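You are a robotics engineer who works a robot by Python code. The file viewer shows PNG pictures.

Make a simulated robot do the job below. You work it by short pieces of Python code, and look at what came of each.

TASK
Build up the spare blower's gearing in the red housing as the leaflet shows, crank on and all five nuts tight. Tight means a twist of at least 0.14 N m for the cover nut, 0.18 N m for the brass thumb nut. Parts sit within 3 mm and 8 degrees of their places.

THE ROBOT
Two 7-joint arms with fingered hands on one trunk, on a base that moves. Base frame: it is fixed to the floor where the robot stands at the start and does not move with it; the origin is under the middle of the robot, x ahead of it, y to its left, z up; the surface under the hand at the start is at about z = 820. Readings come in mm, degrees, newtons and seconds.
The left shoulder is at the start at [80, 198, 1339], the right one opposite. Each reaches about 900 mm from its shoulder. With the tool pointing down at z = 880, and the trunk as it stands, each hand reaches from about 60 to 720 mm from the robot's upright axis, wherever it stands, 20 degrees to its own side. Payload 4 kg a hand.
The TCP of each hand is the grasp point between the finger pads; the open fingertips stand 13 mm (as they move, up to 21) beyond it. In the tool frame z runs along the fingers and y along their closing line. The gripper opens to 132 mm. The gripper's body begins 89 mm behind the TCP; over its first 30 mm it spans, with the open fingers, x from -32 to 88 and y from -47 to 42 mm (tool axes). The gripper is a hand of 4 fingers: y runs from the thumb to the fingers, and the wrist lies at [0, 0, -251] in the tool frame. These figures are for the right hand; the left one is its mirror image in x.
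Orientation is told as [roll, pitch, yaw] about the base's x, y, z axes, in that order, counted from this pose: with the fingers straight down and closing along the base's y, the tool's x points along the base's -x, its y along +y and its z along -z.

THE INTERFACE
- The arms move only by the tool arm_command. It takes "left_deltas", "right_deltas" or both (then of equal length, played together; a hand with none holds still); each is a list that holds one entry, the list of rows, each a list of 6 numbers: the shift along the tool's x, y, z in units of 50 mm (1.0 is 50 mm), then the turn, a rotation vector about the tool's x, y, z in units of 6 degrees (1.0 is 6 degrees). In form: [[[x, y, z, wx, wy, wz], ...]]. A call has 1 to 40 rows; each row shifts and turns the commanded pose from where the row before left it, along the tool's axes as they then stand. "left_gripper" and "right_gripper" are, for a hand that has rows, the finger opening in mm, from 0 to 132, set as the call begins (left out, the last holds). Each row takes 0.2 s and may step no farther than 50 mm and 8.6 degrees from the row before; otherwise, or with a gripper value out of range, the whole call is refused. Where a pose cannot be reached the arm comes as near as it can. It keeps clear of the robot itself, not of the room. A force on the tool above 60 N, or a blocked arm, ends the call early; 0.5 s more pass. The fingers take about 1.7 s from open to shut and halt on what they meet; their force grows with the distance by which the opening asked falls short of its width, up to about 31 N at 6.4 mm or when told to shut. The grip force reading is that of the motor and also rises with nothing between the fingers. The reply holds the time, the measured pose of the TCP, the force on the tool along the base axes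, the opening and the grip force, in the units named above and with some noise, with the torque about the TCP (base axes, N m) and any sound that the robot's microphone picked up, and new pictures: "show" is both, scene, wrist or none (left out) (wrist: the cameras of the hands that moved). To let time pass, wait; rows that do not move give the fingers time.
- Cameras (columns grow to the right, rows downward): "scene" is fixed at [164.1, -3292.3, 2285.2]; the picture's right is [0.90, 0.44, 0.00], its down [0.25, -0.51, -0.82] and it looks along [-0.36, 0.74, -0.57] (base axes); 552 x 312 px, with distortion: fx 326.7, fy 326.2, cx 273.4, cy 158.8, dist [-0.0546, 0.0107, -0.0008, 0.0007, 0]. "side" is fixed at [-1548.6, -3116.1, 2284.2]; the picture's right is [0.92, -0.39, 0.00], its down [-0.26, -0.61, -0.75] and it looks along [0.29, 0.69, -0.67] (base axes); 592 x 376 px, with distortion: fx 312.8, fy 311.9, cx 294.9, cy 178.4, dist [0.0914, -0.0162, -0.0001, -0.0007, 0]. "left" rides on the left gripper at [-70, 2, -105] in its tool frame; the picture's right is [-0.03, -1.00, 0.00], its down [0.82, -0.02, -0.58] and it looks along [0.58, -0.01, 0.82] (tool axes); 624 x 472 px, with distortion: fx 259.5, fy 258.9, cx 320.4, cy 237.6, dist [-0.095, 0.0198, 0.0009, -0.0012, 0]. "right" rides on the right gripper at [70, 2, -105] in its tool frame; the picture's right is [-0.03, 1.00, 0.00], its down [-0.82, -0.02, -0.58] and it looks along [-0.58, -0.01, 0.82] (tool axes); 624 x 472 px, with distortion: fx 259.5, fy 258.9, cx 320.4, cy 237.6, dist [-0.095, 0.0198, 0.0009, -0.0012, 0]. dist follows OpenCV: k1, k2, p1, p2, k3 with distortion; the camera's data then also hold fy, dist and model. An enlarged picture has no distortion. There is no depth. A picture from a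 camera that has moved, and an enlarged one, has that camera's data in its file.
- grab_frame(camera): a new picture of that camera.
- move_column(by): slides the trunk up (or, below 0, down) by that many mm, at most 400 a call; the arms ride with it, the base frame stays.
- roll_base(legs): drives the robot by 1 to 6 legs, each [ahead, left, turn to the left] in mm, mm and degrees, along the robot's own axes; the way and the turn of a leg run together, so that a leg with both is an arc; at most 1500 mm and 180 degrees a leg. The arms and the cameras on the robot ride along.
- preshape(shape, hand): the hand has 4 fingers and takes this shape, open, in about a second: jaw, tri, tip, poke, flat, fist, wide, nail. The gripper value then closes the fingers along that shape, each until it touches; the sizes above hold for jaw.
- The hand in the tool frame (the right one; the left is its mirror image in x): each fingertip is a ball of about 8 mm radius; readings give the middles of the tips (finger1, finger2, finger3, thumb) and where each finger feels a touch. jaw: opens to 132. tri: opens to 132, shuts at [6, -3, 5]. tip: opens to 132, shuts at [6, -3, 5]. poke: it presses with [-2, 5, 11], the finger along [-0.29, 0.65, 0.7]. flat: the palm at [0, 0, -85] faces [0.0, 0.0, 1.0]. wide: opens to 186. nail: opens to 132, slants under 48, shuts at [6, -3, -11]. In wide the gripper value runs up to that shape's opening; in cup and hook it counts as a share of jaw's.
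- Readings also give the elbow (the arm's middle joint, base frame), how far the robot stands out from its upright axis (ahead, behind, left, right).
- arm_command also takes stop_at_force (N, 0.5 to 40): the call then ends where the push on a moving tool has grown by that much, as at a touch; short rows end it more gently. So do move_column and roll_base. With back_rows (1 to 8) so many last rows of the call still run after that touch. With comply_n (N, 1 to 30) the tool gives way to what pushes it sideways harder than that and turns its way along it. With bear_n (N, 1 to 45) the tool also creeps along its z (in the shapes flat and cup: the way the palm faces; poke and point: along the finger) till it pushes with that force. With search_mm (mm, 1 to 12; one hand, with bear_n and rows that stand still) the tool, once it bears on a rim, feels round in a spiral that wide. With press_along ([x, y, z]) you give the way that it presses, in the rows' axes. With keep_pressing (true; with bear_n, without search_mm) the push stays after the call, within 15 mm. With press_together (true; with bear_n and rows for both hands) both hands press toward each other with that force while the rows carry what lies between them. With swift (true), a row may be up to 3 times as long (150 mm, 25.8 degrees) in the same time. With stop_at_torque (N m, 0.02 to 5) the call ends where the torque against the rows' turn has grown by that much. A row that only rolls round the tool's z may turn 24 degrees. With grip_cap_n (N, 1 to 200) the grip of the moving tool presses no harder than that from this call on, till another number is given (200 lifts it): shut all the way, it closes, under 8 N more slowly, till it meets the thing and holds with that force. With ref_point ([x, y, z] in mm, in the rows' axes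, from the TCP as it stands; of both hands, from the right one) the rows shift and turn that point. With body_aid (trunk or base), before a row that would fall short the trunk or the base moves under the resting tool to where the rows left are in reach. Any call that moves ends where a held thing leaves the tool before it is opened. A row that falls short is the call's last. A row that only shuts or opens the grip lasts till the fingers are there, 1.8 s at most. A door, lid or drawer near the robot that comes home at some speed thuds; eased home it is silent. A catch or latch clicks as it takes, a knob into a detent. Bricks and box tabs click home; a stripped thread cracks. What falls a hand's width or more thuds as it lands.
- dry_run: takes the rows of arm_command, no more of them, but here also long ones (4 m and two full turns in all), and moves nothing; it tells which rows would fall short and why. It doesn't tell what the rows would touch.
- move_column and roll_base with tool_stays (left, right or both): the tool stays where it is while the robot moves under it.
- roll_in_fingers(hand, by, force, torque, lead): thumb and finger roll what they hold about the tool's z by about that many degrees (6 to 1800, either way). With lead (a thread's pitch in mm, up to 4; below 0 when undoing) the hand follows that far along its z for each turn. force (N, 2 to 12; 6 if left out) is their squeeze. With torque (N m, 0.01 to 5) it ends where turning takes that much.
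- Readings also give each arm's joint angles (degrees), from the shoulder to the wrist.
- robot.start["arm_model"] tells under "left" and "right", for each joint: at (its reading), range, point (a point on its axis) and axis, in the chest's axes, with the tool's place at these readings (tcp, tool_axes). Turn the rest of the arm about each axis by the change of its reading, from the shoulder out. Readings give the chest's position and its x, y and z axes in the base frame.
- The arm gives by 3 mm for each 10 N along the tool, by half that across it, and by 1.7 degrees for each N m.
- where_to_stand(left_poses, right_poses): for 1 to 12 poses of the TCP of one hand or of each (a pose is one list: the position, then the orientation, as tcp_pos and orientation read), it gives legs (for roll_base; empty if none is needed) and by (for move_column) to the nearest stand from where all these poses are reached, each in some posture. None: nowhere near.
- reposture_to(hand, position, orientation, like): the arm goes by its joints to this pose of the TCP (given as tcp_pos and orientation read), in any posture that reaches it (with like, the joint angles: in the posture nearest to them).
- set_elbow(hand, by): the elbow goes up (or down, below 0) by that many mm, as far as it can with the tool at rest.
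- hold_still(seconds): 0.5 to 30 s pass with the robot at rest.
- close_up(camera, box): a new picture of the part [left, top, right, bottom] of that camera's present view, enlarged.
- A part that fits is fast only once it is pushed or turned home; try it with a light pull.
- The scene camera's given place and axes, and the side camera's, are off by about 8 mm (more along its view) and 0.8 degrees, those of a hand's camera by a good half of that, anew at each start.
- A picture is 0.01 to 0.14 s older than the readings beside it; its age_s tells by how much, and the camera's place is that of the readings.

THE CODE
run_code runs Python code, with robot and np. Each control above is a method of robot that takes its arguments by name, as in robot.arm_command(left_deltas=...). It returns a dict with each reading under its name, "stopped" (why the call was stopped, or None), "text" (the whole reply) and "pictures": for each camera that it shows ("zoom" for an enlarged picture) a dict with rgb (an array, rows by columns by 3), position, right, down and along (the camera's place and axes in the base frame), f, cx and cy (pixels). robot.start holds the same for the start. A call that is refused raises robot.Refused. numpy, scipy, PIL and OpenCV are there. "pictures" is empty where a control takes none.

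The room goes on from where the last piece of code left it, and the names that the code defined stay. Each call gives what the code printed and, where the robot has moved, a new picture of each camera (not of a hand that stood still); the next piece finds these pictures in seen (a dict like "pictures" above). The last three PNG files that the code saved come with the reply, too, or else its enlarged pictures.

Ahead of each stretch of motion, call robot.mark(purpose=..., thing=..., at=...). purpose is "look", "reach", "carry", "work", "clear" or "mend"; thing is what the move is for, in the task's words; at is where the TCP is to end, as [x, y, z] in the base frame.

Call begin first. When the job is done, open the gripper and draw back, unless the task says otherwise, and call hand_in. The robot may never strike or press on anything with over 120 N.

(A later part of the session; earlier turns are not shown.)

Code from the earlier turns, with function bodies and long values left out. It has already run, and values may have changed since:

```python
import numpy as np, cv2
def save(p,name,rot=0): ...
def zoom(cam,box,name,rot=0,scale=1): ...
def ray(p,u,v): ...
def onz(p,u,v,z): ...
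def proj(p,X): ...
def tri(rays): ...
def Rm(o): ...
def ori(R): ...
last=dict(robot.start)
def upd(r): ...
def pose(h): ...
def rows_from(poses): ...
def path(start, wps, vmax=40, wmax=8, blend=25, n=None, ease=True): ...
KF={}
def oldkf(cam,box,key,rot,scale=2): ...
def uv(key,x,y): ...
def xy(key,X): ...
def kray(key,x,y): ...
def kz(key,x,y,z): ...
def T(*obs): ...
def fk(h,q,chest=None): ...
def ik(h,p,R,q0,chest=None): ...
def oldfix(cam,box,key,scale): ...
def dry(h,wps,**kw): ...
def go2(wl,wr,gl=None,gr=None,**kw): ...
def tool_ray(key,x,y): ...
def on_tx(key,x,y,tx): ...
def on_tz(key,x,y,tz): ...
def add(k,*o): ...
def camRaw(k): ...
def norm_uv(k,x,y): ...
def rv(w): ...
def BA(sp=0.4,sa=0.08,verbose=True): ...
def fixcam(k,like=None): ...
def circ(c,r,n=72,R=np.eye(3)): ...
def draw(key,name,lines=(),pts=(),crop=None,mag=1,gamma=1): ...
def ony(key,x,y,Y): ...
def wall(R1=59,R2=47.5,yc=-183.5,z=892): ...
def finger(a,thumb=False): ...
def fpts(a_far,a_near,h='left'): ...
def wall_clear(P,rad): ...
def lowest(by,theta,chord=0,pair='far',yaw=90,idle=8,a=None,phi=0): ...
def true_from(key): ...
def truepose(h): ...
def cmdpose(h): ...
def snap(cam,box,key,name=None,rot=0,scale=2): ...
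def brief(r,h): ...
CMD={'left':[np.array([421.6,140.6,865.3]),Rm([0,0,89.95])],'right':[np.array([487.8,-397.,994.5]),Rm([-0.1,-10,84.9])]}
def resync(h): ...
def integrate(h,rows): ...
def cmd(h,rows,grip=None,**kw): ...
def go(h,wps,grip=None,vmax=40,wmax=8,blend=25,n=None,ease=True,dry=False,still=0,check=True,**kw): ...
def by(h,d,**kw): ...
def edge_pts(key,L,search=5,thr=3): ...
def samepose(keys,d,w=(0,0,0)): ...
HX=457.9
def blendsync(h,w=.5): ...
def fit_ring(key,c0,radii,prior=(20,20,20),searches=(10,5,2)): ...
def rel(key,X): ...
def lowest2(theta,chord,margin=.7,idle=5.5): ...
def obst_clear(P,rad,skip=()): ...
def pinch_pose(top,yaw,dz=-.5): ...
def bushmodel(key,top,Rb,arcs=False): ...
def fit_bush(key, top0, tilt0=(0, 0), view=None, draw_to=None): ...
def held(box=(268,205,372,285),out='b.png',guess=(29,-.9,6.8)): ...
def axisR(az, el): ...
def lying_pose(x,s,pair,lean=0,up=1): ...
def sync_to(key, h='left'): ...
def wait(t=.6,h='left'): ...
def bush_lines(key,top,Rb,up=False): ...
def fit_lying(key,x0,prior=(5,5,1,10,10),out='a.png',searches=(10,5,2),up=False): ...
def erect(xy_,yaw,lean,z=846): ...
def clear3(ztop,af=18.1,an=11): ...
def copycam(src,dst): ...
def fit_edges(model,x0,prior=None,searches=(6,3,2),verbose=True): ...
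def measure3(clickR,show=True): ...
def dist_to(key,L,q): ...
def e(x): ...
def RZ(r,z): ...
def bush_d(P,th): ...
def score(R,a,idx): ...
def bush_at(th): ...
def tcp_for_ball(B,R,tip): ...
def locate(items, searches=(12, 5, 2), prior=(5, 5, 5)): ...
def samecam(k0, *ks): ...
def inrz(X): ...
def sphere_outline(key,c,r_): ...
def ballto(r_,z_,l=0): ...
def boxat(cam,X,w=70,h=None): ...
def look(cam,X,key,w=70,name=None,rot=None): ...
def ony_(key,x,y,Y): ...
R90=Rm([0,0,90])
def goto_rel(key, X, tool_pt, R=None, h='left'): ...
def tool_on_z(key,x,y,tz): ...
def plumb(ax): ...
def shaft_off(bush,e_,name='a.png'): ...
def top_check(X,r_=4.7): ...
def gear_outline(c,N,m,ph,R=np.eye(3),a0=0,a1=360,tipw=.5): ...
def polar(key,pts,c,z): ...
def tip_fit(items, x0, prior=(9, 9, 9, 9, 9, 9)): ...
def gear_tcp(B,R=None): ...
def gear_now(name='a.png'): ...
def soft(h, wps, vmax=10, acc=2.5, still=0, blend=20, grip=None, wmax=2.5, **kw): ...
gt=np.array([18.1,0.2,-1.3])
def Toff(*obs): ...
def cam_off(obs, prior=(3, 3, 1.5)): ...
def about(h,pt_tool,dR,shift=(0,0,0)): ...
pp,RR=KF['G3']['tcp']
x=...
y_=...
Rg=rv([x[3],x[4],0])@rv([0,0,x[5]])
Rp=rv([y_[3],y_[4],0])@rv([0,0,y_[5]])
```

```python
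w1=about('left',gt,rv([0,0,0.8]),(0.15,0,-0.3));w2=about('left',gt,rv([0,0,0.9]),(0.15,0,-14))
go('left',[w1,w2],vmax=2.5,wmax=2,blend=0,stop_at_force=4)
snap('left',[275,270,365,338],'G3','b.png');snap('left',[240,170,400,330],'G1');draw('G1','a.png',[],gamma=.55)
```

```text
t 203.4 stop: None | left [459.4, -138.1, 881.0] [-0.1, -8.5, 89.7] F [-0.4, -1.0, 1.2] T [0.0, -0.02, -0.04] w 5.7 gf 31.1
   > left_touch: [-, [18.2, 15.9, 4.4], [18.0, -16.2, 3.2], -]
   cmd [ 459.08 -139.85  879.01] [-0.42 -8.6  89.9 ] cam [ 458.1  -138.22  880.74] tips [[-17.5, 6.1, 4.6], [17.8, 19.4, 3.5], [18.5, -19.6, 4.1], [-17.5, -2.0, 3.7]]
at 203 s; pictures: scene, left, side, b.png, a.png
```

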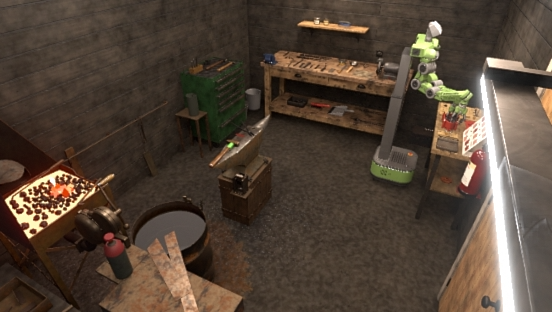

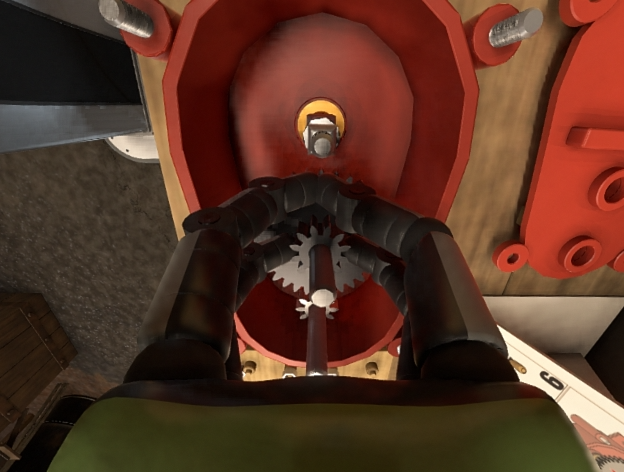

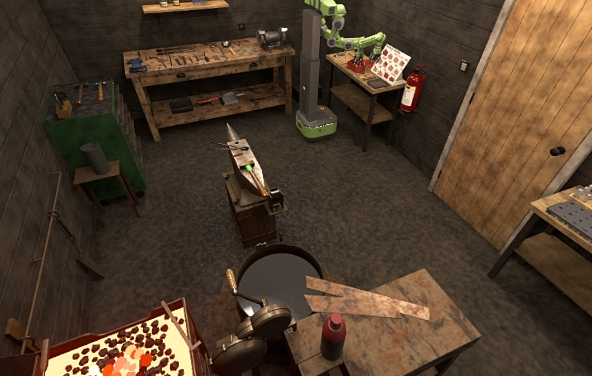

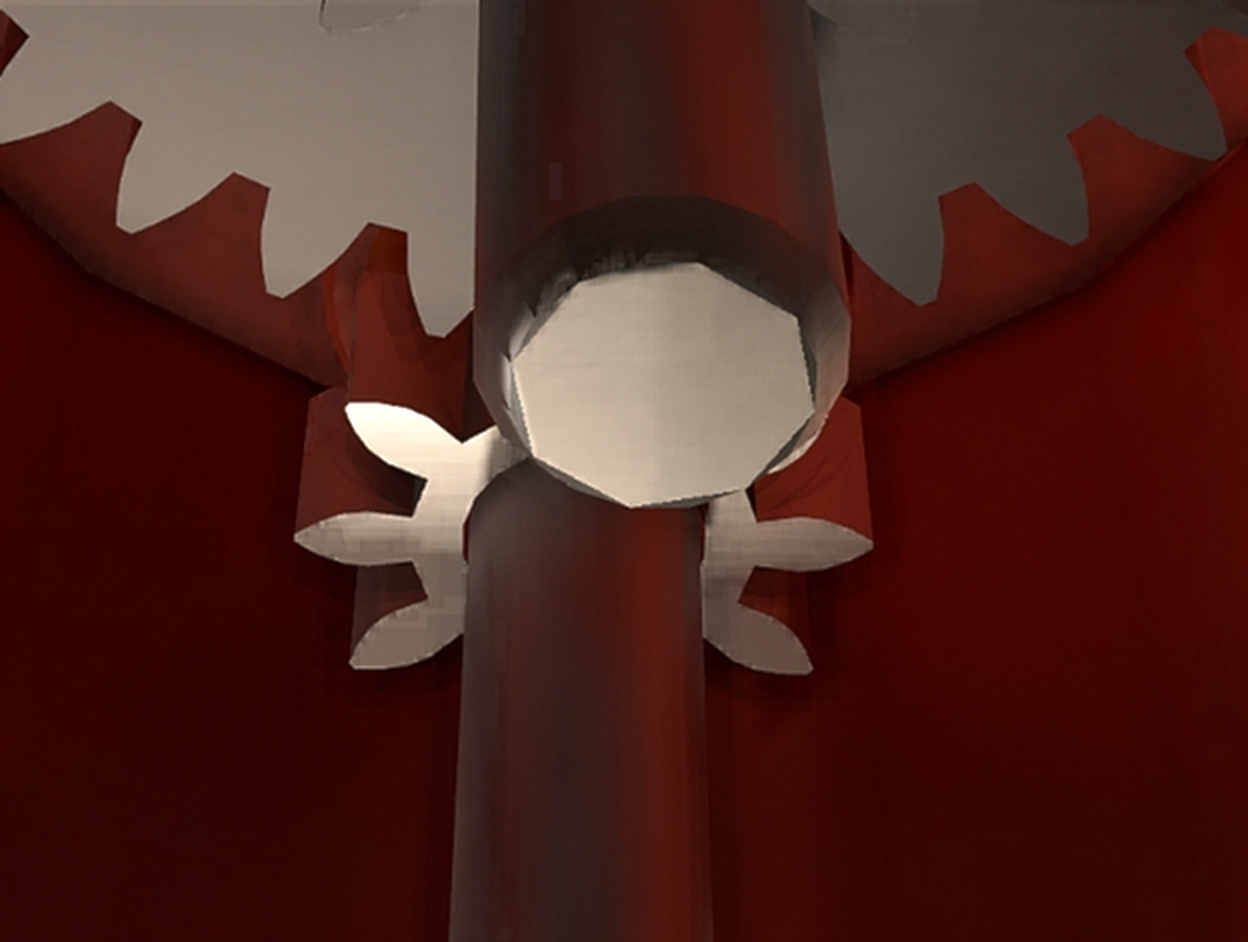

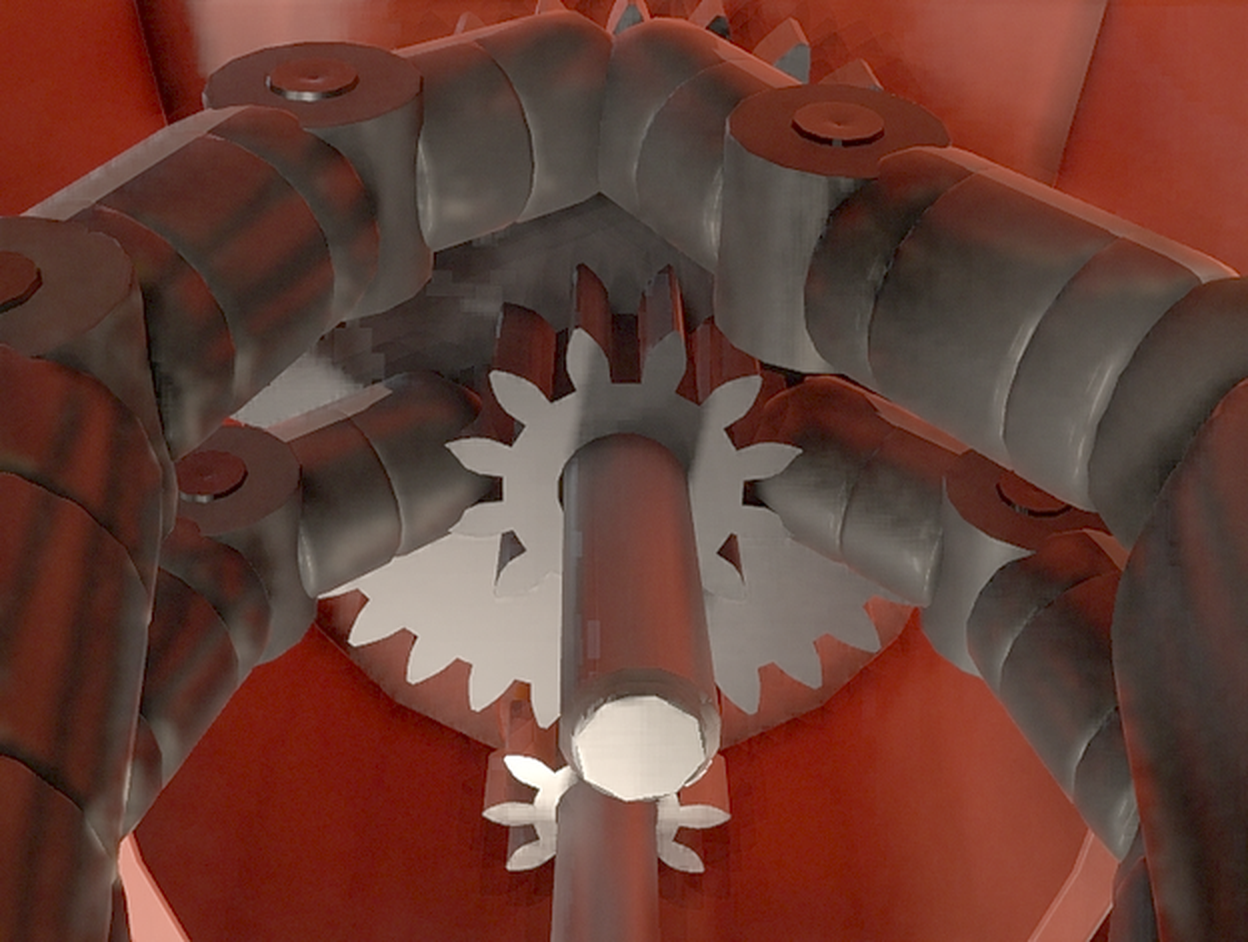

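```python
robot.mark(purpose='clear',thing='dark compound gear',at=[459,-139,955])
cmd('left',[[0.]*6]*1,32)
by('left',(0,0,70),vmax=28)
look('right',(HX,-158,885),'S4',100,'b.png')
robot.mark(purpose='reach',thing='black spacer',at=[411,280.5,844])
Rs=Rm([0,0,78])
go('left',[((458,-115,968),R90),((440,0,965),None),((413,265,900),Rs),((411,281.5,885),None),((411,281.5,864),None)],grip=20,vmax=46,blend=16,still=3,grip_cap_n=10)
snap('left',[265,155,385,255],'K1','a.png');
```

```text
t 204.6 stop: None | left [459.2, -137.1, 881.0] [-0.2, -8.4, 89.8] F [-0.9, -1.0, 4.5] T [-0.13, -0.01, -0.01] w 31.4 gf 0.0
   > left_mean force: [-1.15, -1.37, 3.03]
   > left_touch: [-, [22.1, 21.4, 12.3], [20.9, -21.3, 12.1], -]
   > right_mean force: [0.25, -0.01, 0.01]
   cmd [ 459.08 -139.85  879.01] [-0.42 -8.6  89.9 ] cam [ 458.52 -136.62  881.39] tips [[-17.9, 24.4, 5.4], [17.9, 23.6, 5.6], [17.9, -23.4, 5.5], [-18.1, -24.3, 6.3]]
t 206.2 stop: None | left [458.8, -136.4, 949.9] [-0.1, -8.6, 89.8] F [0.8, -0.2, -1.1] T [0.0, 0.0, -0.01] w 31.4 gf 0.0
   cmd [ 459.08 -139.85  949.01] [-0.42 -8.6  89.9 ] cam [ 458.8  -136.59  949.61] tips [[-17.9, 24.4, 5.4], [17.6, 24.7, 5.4], [18.0, -24.3, 5.8], [-18.1, -24.3, 6.3]]
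left hand would fall short: row 10 (row 10: the arm would meet the robot's body; short by 32.0 mm and 1.0 degrees; another posture of the arm reaches the last pose; with body_aid the robot looks for a place from which the rows are in reach)
left fingertips at the last pose, as now bent (base frame): [[390.0, 305.0, 860.0], [382.0, 270.0, 859.0], [430.0, 260.0, 860.0], [437.0, 295.0, 859.0]]
Traceback (most recent call last):
  File "code131", line 7, in <module>
    go('left',[((458,-115,968),R90),((440,0,965),None),((413,265,900),Rs),((411,281.5,885),None),((411,281.5,864),None)],grip=20,vmax=46,blend=16,still=3,grip_cap_n=10)
    ~~^^^^^^^^^^^^^^^^^^^^^^^^^^^^^^^^^^^^^^^^^^^^^^^^^^^^^^^^^^^^^^^^^^^^^^^^^^^^^^^^^^^^^^^^^^^^^^^^^^^^^^^^^^^^^^^^^^^^^^^^^^^^^^^^^^^^^^^^^^^^^^^^^^^^^^^^^^^^^^^^^^
  File "code30", line 21, in go
    print(r['text']); raise RuntimeError('would fall short')
                      ^^^^^^^^^^^^^^^^^^^^^^^^^^^^^^^^^^^^^^
RuntimeError: would fall short
at 206 s; pictures: scene, left, side, b.png
```

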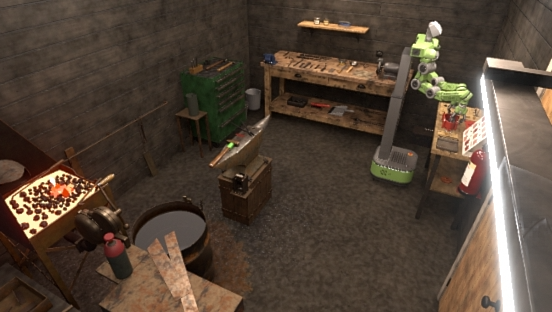

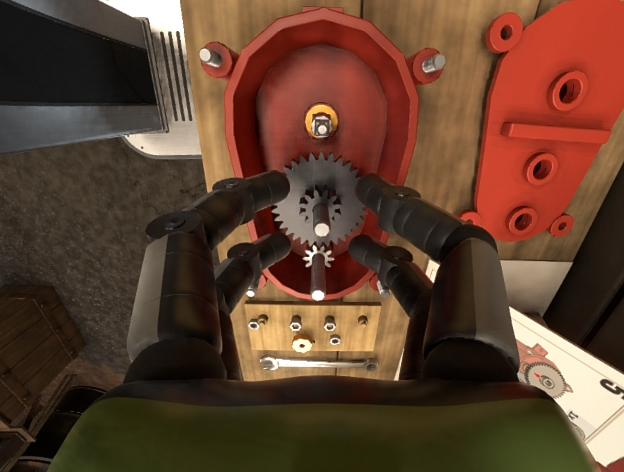

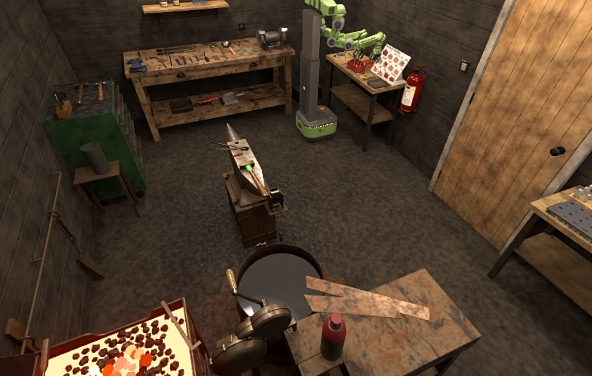

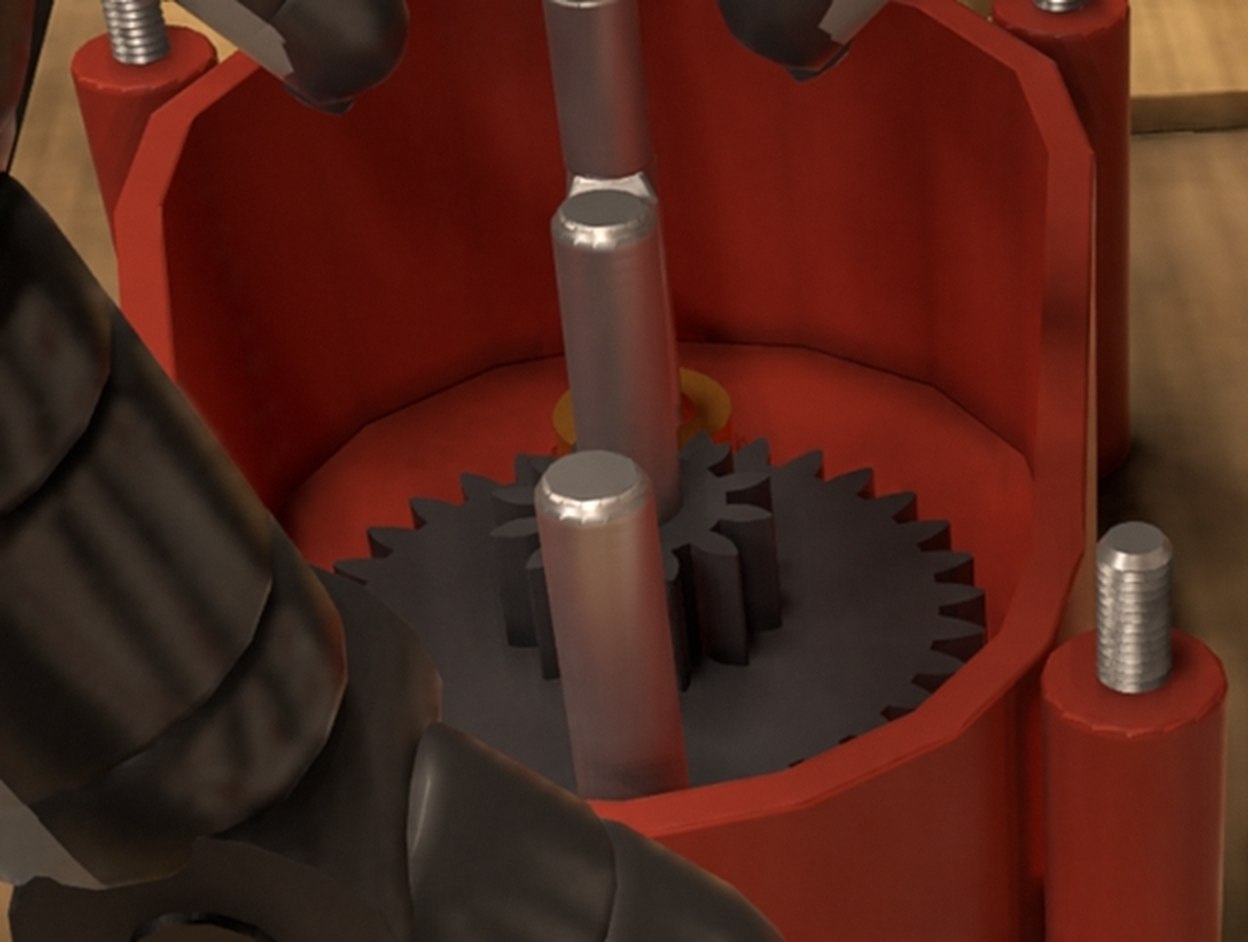

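```python
snap('left',[280,165,364,275],'M1','a.png');snap('left',[295,95,350,145],'M2','b.png')
resync('left')
def tryp(h,wps,**kw):
    rows=rows_from(path(CMD[h],wps,kw.get('vmax',46),kw.get('wmax',8),kw.get('blend',16)));r=robot.dry_run(**{h+'_deltas':[rows]});return len(rows),r['text'].split('\n')[0][:150]
for yaw in(78,90,60,45,30):
  for xm in(440,480,520):
    Rs=Rm([0,0,yaw]);print(yaw,xm,tryp('left',[((460,-115,968),R90),((xm,0,965),None),((xm-10,230,915),Rs),((411,281.5,885),None),((411,281.5,844),None)]))
```

```text
78 440 (13, "left hand would fall short: row 10 (row 10: the arm would meet the robot's body; short by 9.0 mm and 0.0 degrees; another posture of the arm reaches t")
78 480 (13, 'every row is in reach')
78 520 (14, "left hand would fall short: row 12 (row 12: the arm would meet the robot's body; short by 10.0 mm and 0.0 degrees; another posture of the arm reaches ")
90 440 (13, "left hand would fall short: row 10 (row 10: the arm would meet the robot's body; short by 8.0 mm and 0.0 degrees; another posture of the arm reaches t")
90 480 (13, 'every row is in reach')
90 520 (14, 'every row is in reach')
60 440 (13, "left hand would fall short: row 10 (row 10: the arm would meet the robot's body; short by 8.0 mm and 1.0 degrees; another posture of the arm reaches t")
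60 480 (13, "left hand would fall short: row 10 (row 10: the arm would meet the robot's body; short by 13.0 mm and 1.0 degrees; another posture of the arm reaches ")
60 520 (14, "left hand would fall short: row 12 (row 12: the arm would meet the robot's body; short by 23.0 mm and 0.0 degrees; another posture of the arm reaches ")
45 440 (13, "left hand would fall short: row 10 (row 10: the arm would meet the robot's body; short by 5.0 mm and 1.0 degrees; another posture of the arm reaches t")
45 480 (14, "left hand would fall short: row 11 (row 11: the arm would meet the robot's body; short by 16.0 mm and 1.0 degrees; another posture of the arm reaches ")
45 520 (15, "left hand would fall short: row 13 (row 13: the arm would meet the robot's body; short by 43.0 mm and 0.0 degrees; another posture of the arm reaches ")
30 440 (15, "left hand would fall short: row 12 (row 12: the arm would meet the robot's body; short by 6.0 mm and 1.0 degrees; another posture of the arm reaches t")
30 480 (16, "left hand would fall short: row 13 (row 13: the arm would meet the robot's body; short by 17.0 mm and 1.0 degrees; another posture of the arm reaches ")
30 520 (17, "left hand would fall short: row 14 (row 14: the arm would meet the robot's body; short by 9.0 mm and 0.0 degrees; another posture of the arm reaches t")
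at 206 s; pictures: scene, side, a.png, b.png
```

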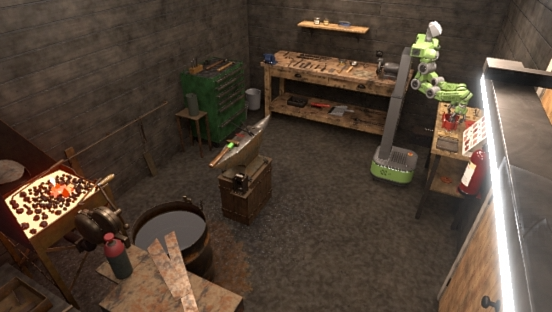

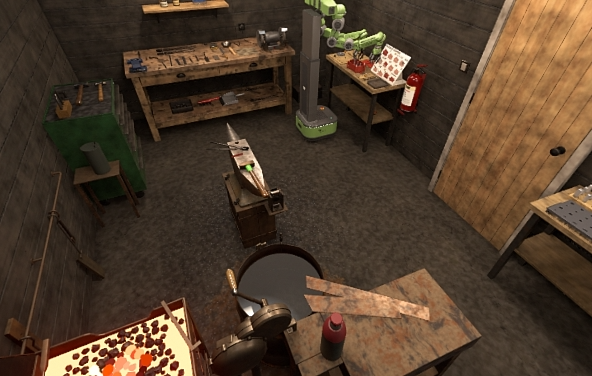

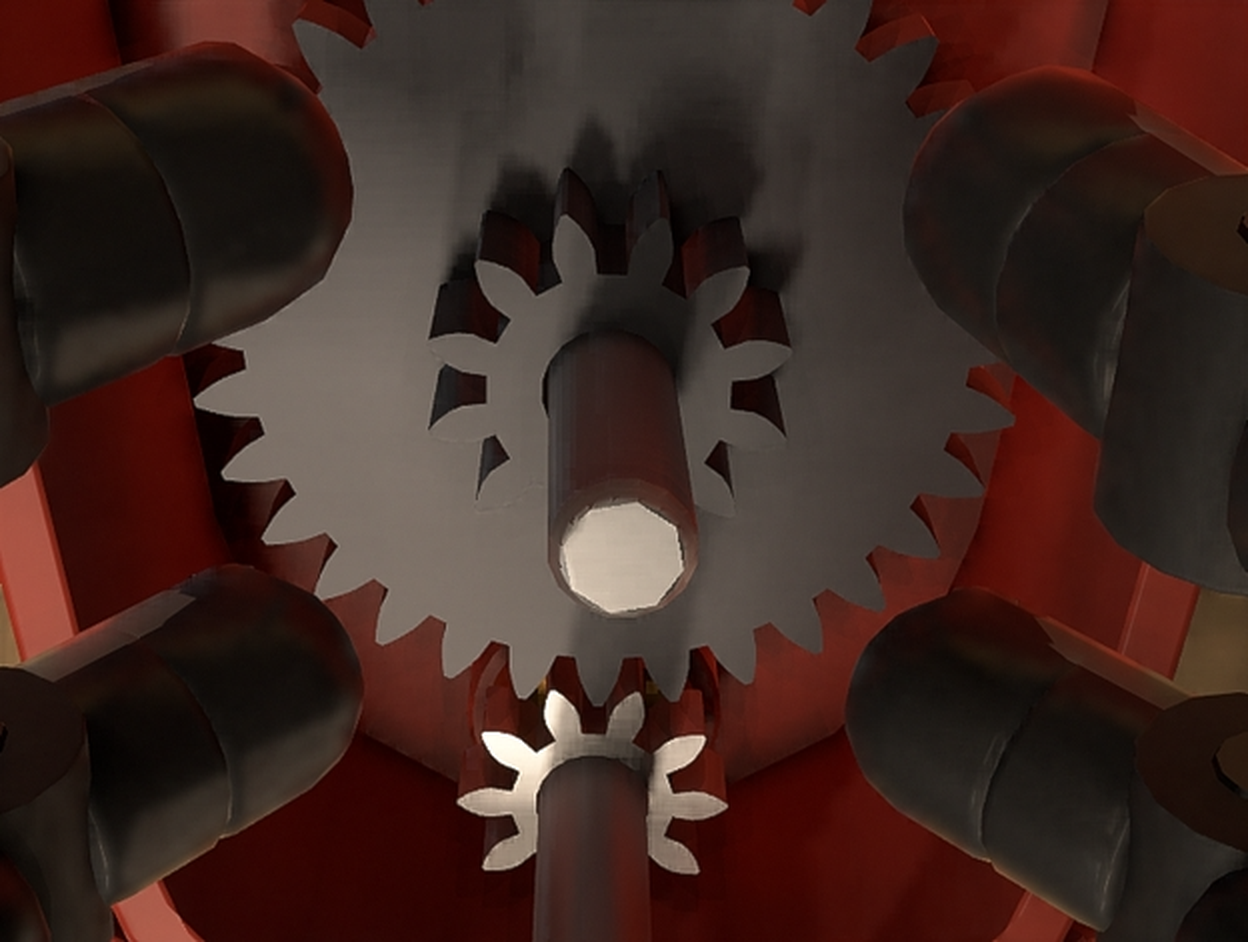

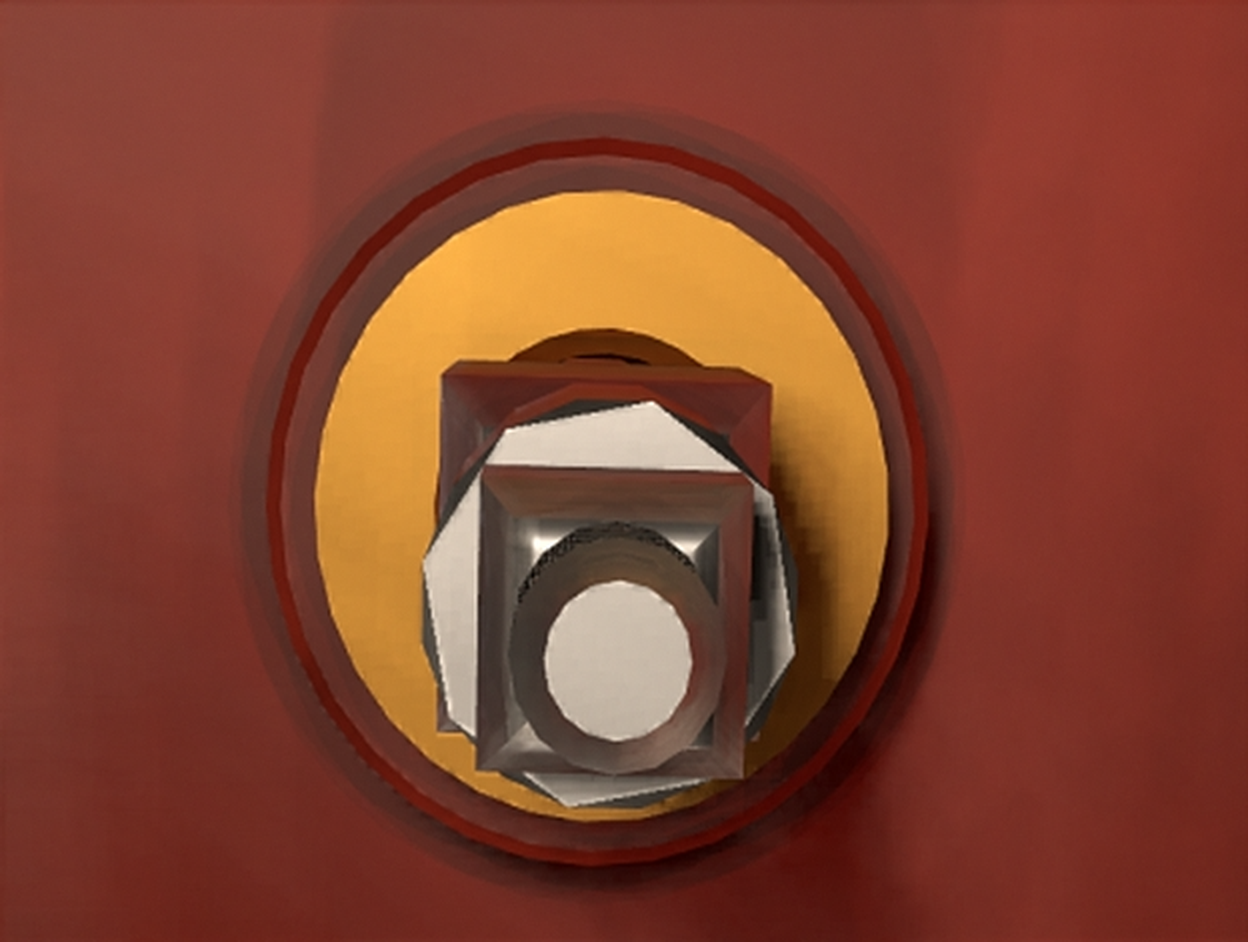

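```python
Rs=Rm([0,0,82])
wps=[((460,-115,968),R90),((480,0,965),None),((470,230,915),Rs),((411,281.5,885),None),((411,281.5,864),None)]
for v in(46,40,34): print(v,tryp('left',wps,vmax=v))
go('left',wps,grip=20,vmax=46,blend=16,still=3,grip_cap_n=10)
snap('left',[265,155,385,255],'K1','a.png');
```

```text
46 (13, 'every row is in reach')
40 (14, 'every row is in reach')
34 (17, 'every row is in reach')
t 209.3 stop: None | left [462.2, 236.4, 912.7] [0.0, 0.1, 82.4] F [-0.6, 0.5, -0.1] T [-0.01, 0.0, 0.02] w 19.8 gf 0.1
   > left hand out of reach, approached as far as the arm can: row 11 (row 11: the arm would meet the robot's body; short by 44.0 mm and 0.0 degrees)
   resynced
   cmd [462.51 236.71 912.67] [ 0.   0.1 82.4] cam [463.22 237.43 912.59] tips [[-18.3, 18.0, 5.5], [17.8, 17.7, 5.6], [18.0, -17.9, 5.2], [-18.2, -17.5, 4.7]]
at 209 s; pictures: scene, left, side, a.png
```

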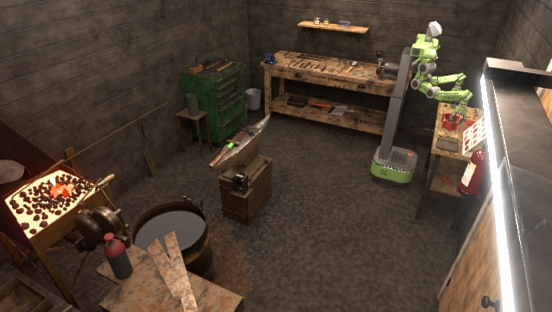

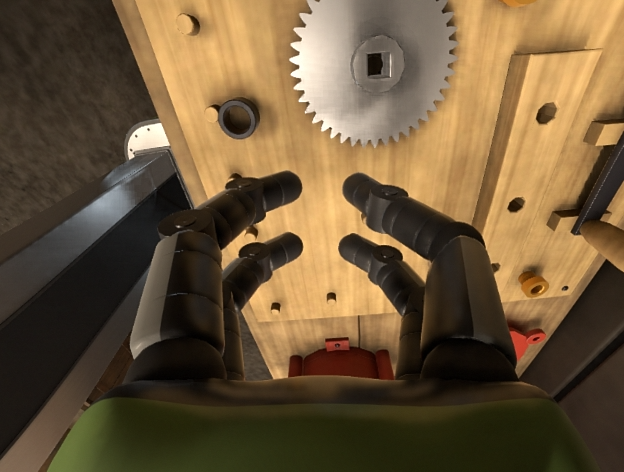

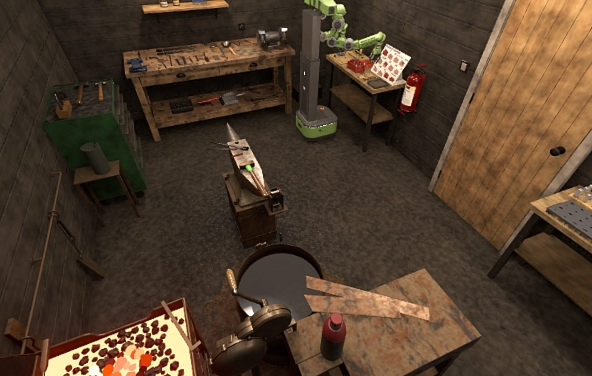

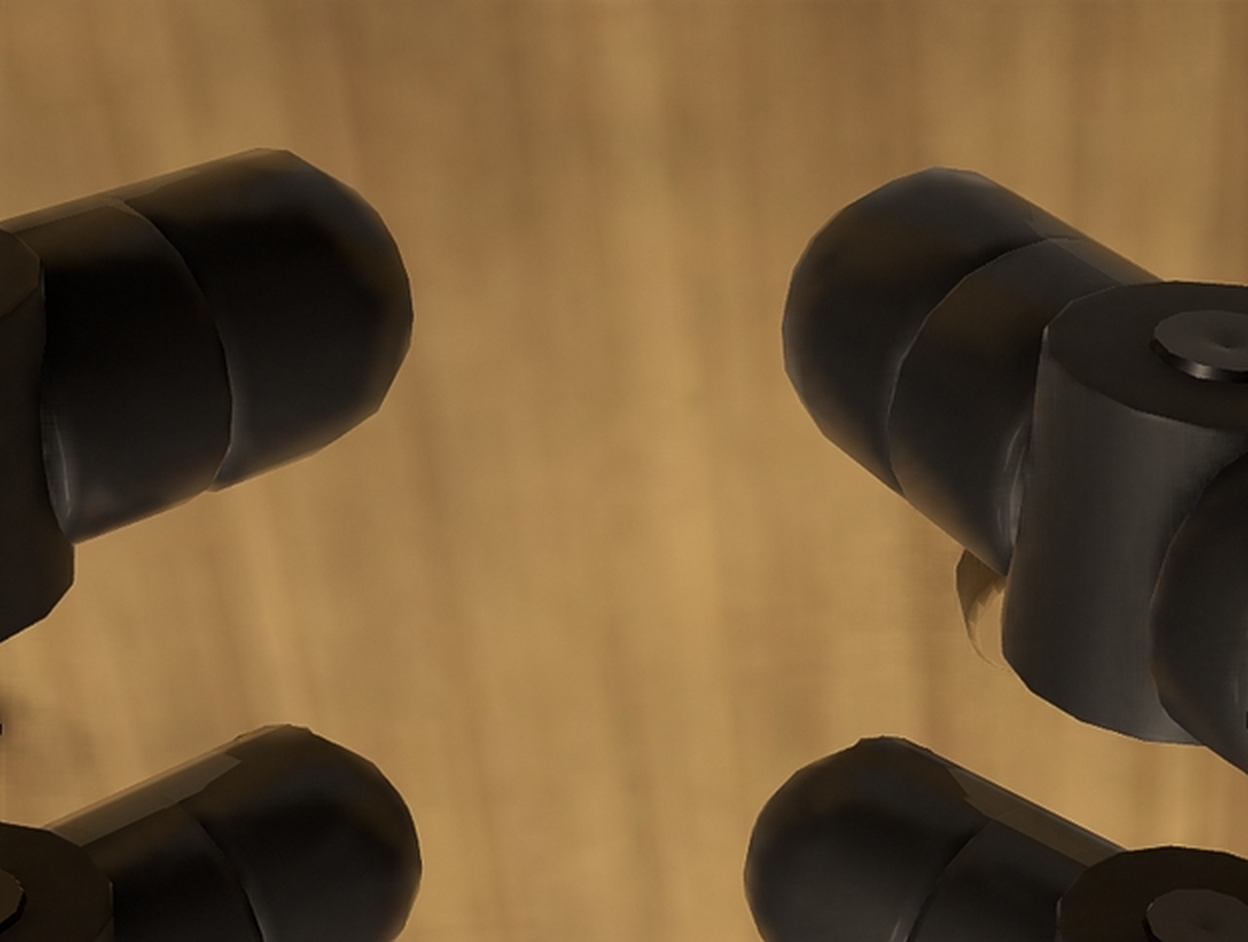

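```python
print(last['left_elbow'],last['left_joint angles'],last['chest position'])
snap('left',[285,0,470,155],'BG','a.png');snap('left',[200,85,280,145],'K1','b.png')
for o in([0,0,82],[0,0,90],[0,0,105],[-8,0,82],[8,0,82],[0,8,82],[0,-8,82],[0,0,60]):
    for v in(30,15):
        print(o,v,tryp('left',[((411,281.5,885),Rm(o)),((411,281.5,844),None)],vmax=v))
```

```text
[158.9, 201.9, 1109.6] [6.9, -39.7, 78.4, 68.4, 128.8, 136.4, -65.9] [57.3, -1.6, 1345.0]
[0, 0, 82] 30 (6, 'every row is in reach')
[0, 0, 82] 15 (10, 'every row is in reach')
[0, 0, 90] 30 (6, 'every row is in reach')
[0, 0, 90] 15 (10, 'every row is in reach')
[0, 0, 105] 30 (6, 'every row is in reach')
[0, 0, 105] 15 (10, 'every row is in reach')
[-8, 0, 82] 30 (6, 'every row is in reach')
[-8, 0, 82] 15 (10, 'every row is in reach')
[8, 0, 82] 30 (6, 'every row is in reach')
[8, 0, 82] 15 (10, 'every row is in reach')
[0, 8, 82] 30 (6, 'every row is in reach')
[0, 8, 82] 15 (10, 'every row is in reach')
[0, -8, 82] 30 (6, 'every row is in reach')
[0, -8, 82] 15 (10, 'every row is in reach')
[0, 0, 60] 30 (6, 'every row is in reach')
[0, 0, 60] 15 (10, 'every row is in reach')
at 209 s; pictures: scene, side, a.png, b.png
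```

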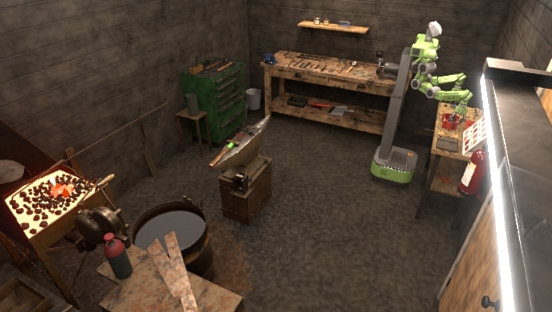

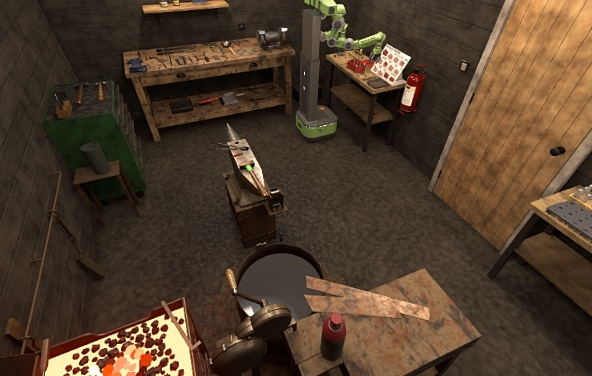

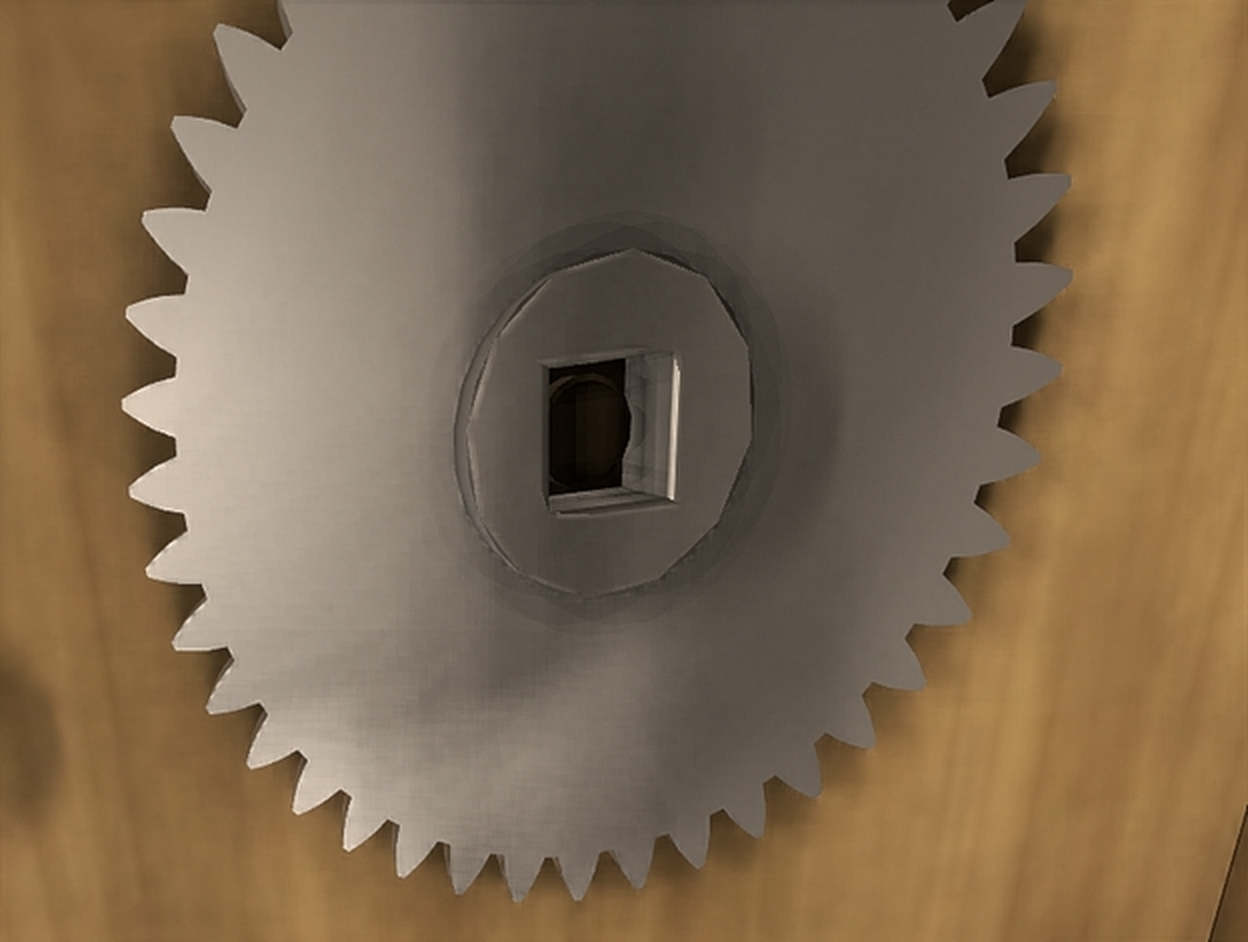

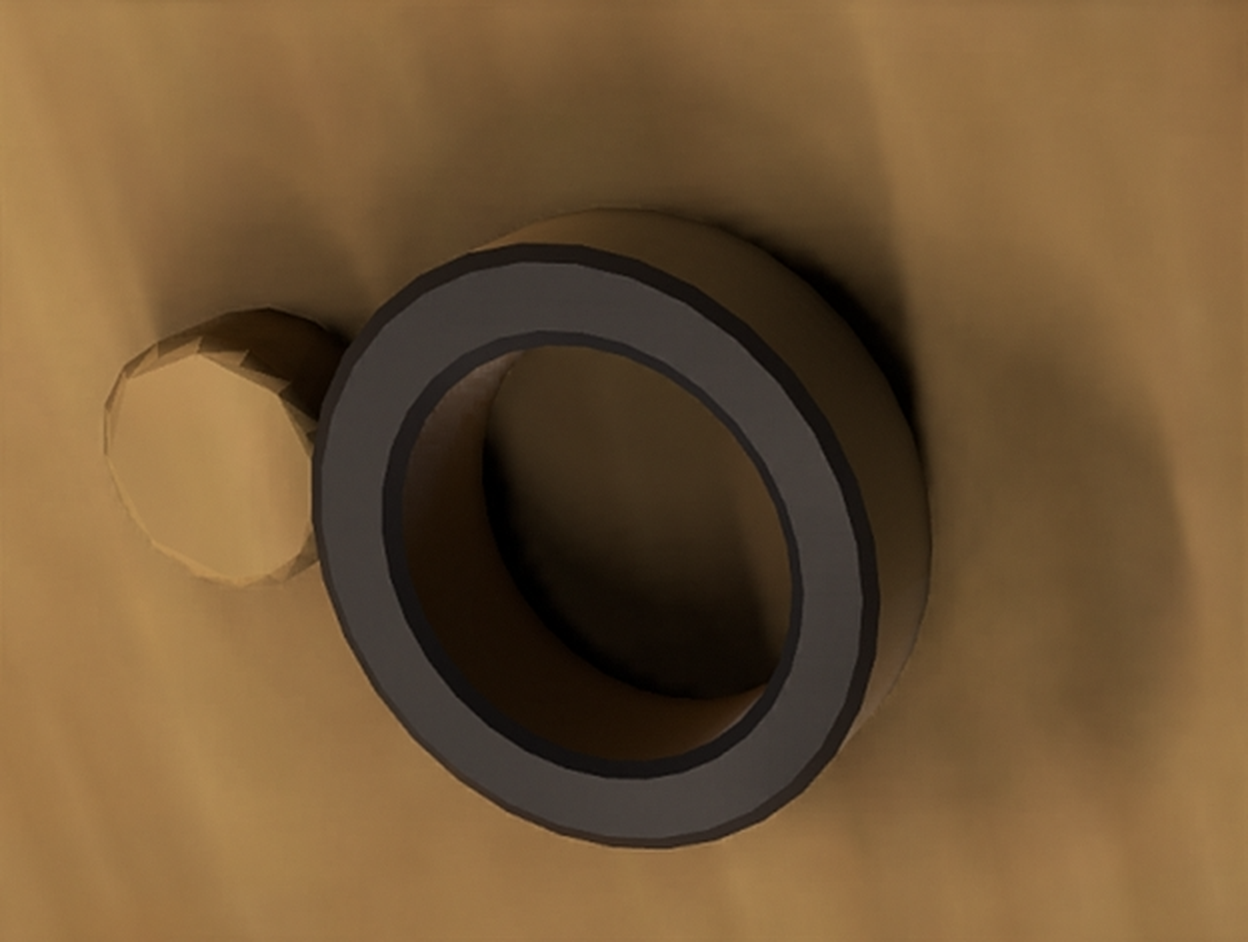

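```python
c=kz('K1',595,548,843);polar('K1',[(313,480),(879,600),(540,243),(655,848),(402,500),(790,580),(560,346),(635,762)],c,843);print(c,'peg',kz('K1',210,468,838))
cb=kz('BG',611,430,852);print('big',cb);polar('BG',[(632,249),(752,380),(588,602),(468,430)],cb,852);polar('BG',[(543,367),(678,357),(672,500),(548,511)],cb,852)
polar('BG',[(124,405),(1072,275),(517,902),(578,901),(217,26),(1054,83)],cb,838)
Rs=Rm([0,0,80]);p=goto_rel('K1',np.r_[c[:2],838.8],(0,0,5),Rs);print(p)
go('left',[(p+[6,-6,40],Rs),(p+[0,0,20],None),(p+[0,0,14],None)],vmax=20,blend=10,still=2)
snap('left',[265,155,385,255],'K1');pp,RR=KF['K1']['tcp']
c=fit_ring('K1',c,(12.3,8.7),prior=(5,5,.05),searches=(15,6,2));print(RR.T@(c-pp),last['left_elbow'])
draw('K1','a.png',[circ(c,12.3),circ(c,8.7)],gamma=.7)
```

```text
12.5 160.5 | 12.8 -16.3 | 12.3 83.7 | 13.2 -95.1 | 8.6 160.1 | 8.8 -15.3 | 8.2 83.2 | 9.3 -95.9 | 
[412.64 281.58 843.  ] peg [394.39 286.11 838.  ]
big [504.08 303.12 852.  ]
14.5 83.5 | 14.5 10.4 | 15.6 -97.7 | 14.9 173.6 | 
9.3 139.2 | 8.5 39.1 | 9.6 -46.0 | 9.2 -135.4 | 
51.9 171.4 | 52.0 8.5 | 52.6 -99.2 | 52.8 -90.2 | 51.8 135.1 | 51.7 26.7 | 
[411.93 280.86 843.88]
t 210.5 stop: stopped in row 2 (left hand): the arm was blocked (arm near the robot's body); the commanded pose is now the measured one | left [460.4, 235.7, 911.0] [-0.1, 0.0, 82.1] F [-0.8, 0.3, -0.3] T [-0.01, -0.04, 0.01] w 19.8 gf 0.0
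   > stops so far: 1
   > stopped in row 2 (left hand): the arm was blocked (arm near the robot's body); the commanded pose is now the measured one
   resynced
   cmd [460.76 236.14 911.08] [-0.1  0.  82.1] cam [461.62 237.17 911.28] tips [[-18.3, 18.0, 5.5], [17.8, 17.7, 5.6], [18.0, -17.9, 5.2], [-18.2, -17.5, 4.7]]
   fit [412.64 281.58 843.  ] inliers 0 / 0
[-37.41  54.49  68.27] [159.4, 201.8, 1094.6]
at 210 s; pictures: scene, side, a.png
```

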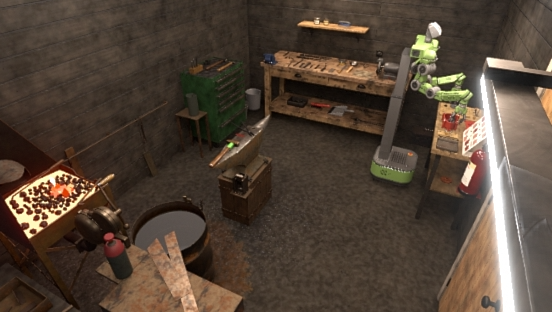

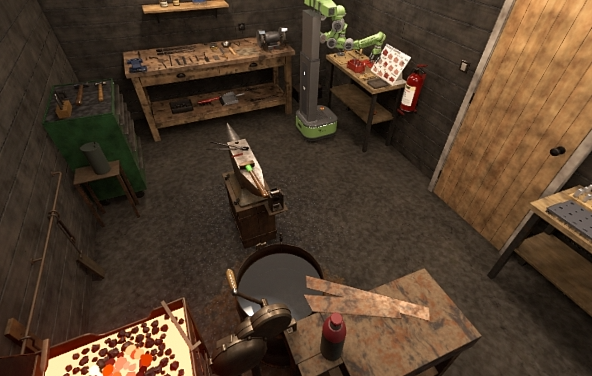

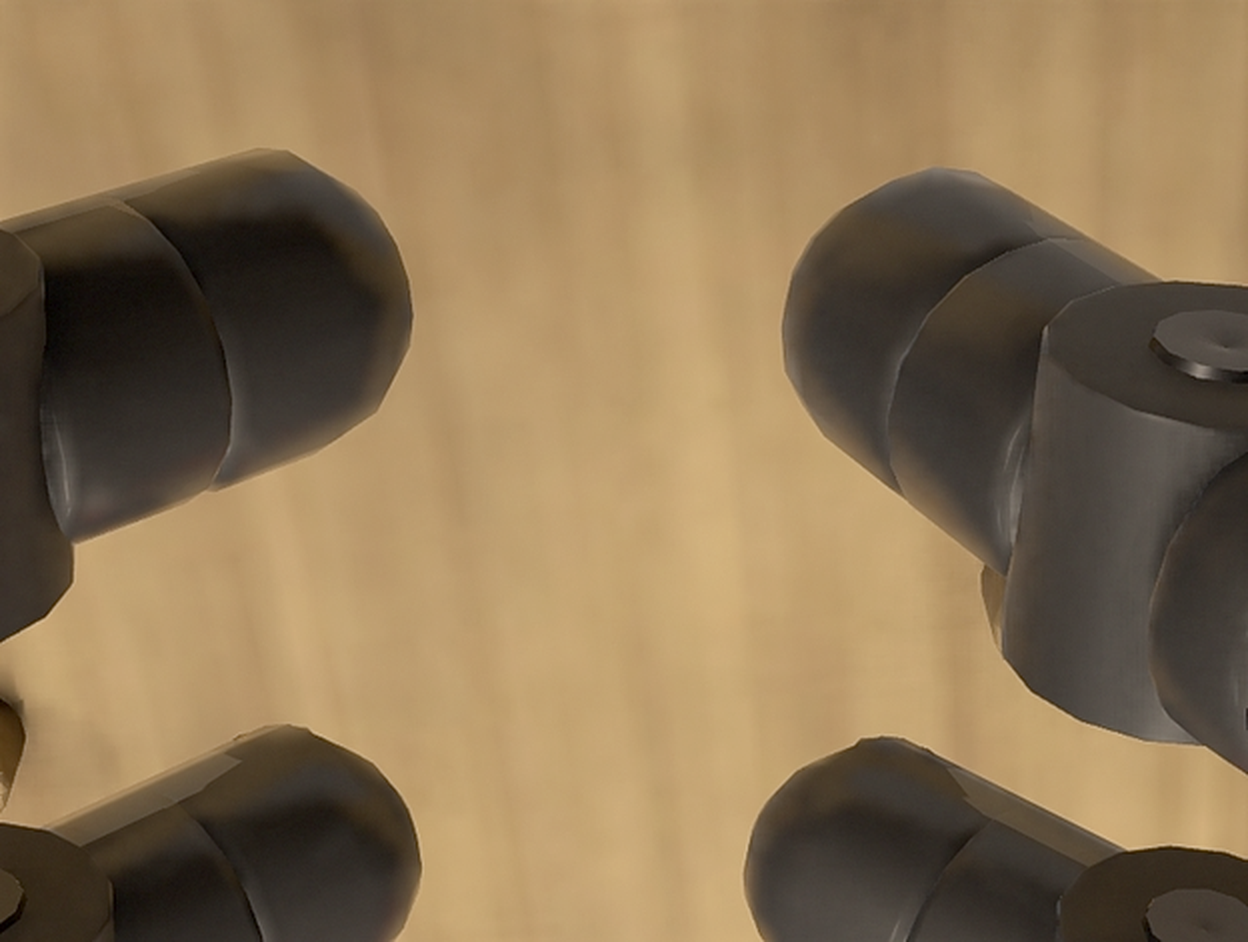

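```python
robot.mark(purpose='mend',thing='black spacer',at=[461,236,911])
r=upd(robot.set_elbow(hand='left',by=60));brief(r,'left');print(r['left_elbow'],r['left_joint angles'],r['chest position'])
resync('left')
```

```text
t 211.2 stop: None | left [460.1, 235.9, 910.8] [-0.1, 0.0, 82.1] F [0.6, 0.2, 0.1] T [0.0, 0.0, 0.02] w 19.8 gf 0.0
   > left hand out of reach, approached as far as the arm can: row 1
   > stops so far: 1
[158.5, 201.2, 1098.4] [7.1, -39.4, 77.2, 71.1, 126.5, 139.6, -68.6] [56.9, -1.6, 1340.0]
at 211 s; pictures: scene, side
```

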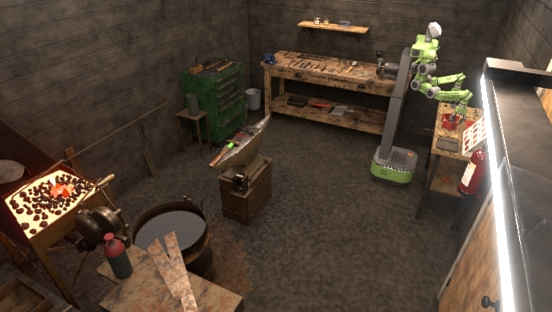

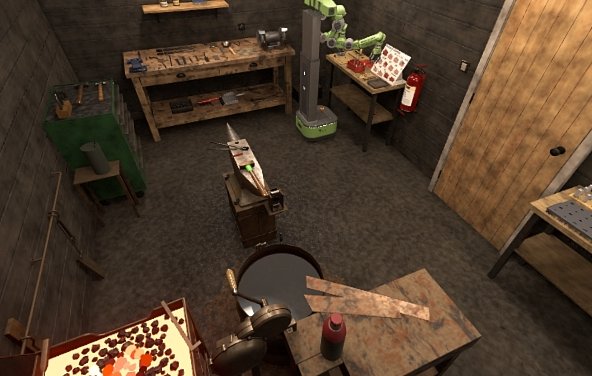

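```python
for j in robot.start['arm_model']['left']['joints'] if 'joints' in robot.start['arm_model']['left'] else [robot.start['arm_model']['left']]: print(j)
snap('scene',[385,10,485,135],'sc','a.png');snap('side',[290,0,400,85],'sd','b.png');
```

```text
{'at': [-1.52, -64.07, 95.11, 84.33, 114.08, 154.8, -154.4], 'range': [[-107.0, 107.0], [-66.0, 124.0], [-26.0, 95.0], [2.0, 147.0], [-164.0, 164.0], [-164.0, 164.0], [-172.0, 172.0]], 'point': [[78.9, 197.4, 100.3], [78.9, 197.4, 0.2], [-72.0, 201.4, -73.3], [45.5, 198.3, -198.5], [149.1, 195.5, -189.2], [336.5, 190.6, -100.2], [336.6, 190.6, -170.2]], 'axis': [[-0.0008, -0.0001, 1.0], [-0.0265, -0.9996, -0.0001], [-0.0265, -0.9996, -0.0001], [-0.0265, -0.9996, -0.0001], [-0.9029, 0.024, -0.4291], [-0.7814, 0.374, 0.4995], [-0.0009, -0.0002, 1.0]], 'slides': [False, False, False, False, False, False, False], 'tcp': [336.7, 190.6, -351.5], 'tool_axes': [[-1.0, -0.0001, -0.0009], [-0.0001, 1.0, 0.0002], [0.0009, 0.0002, -1.0]]}
at 211 s; pictures: a.png, b.png
```

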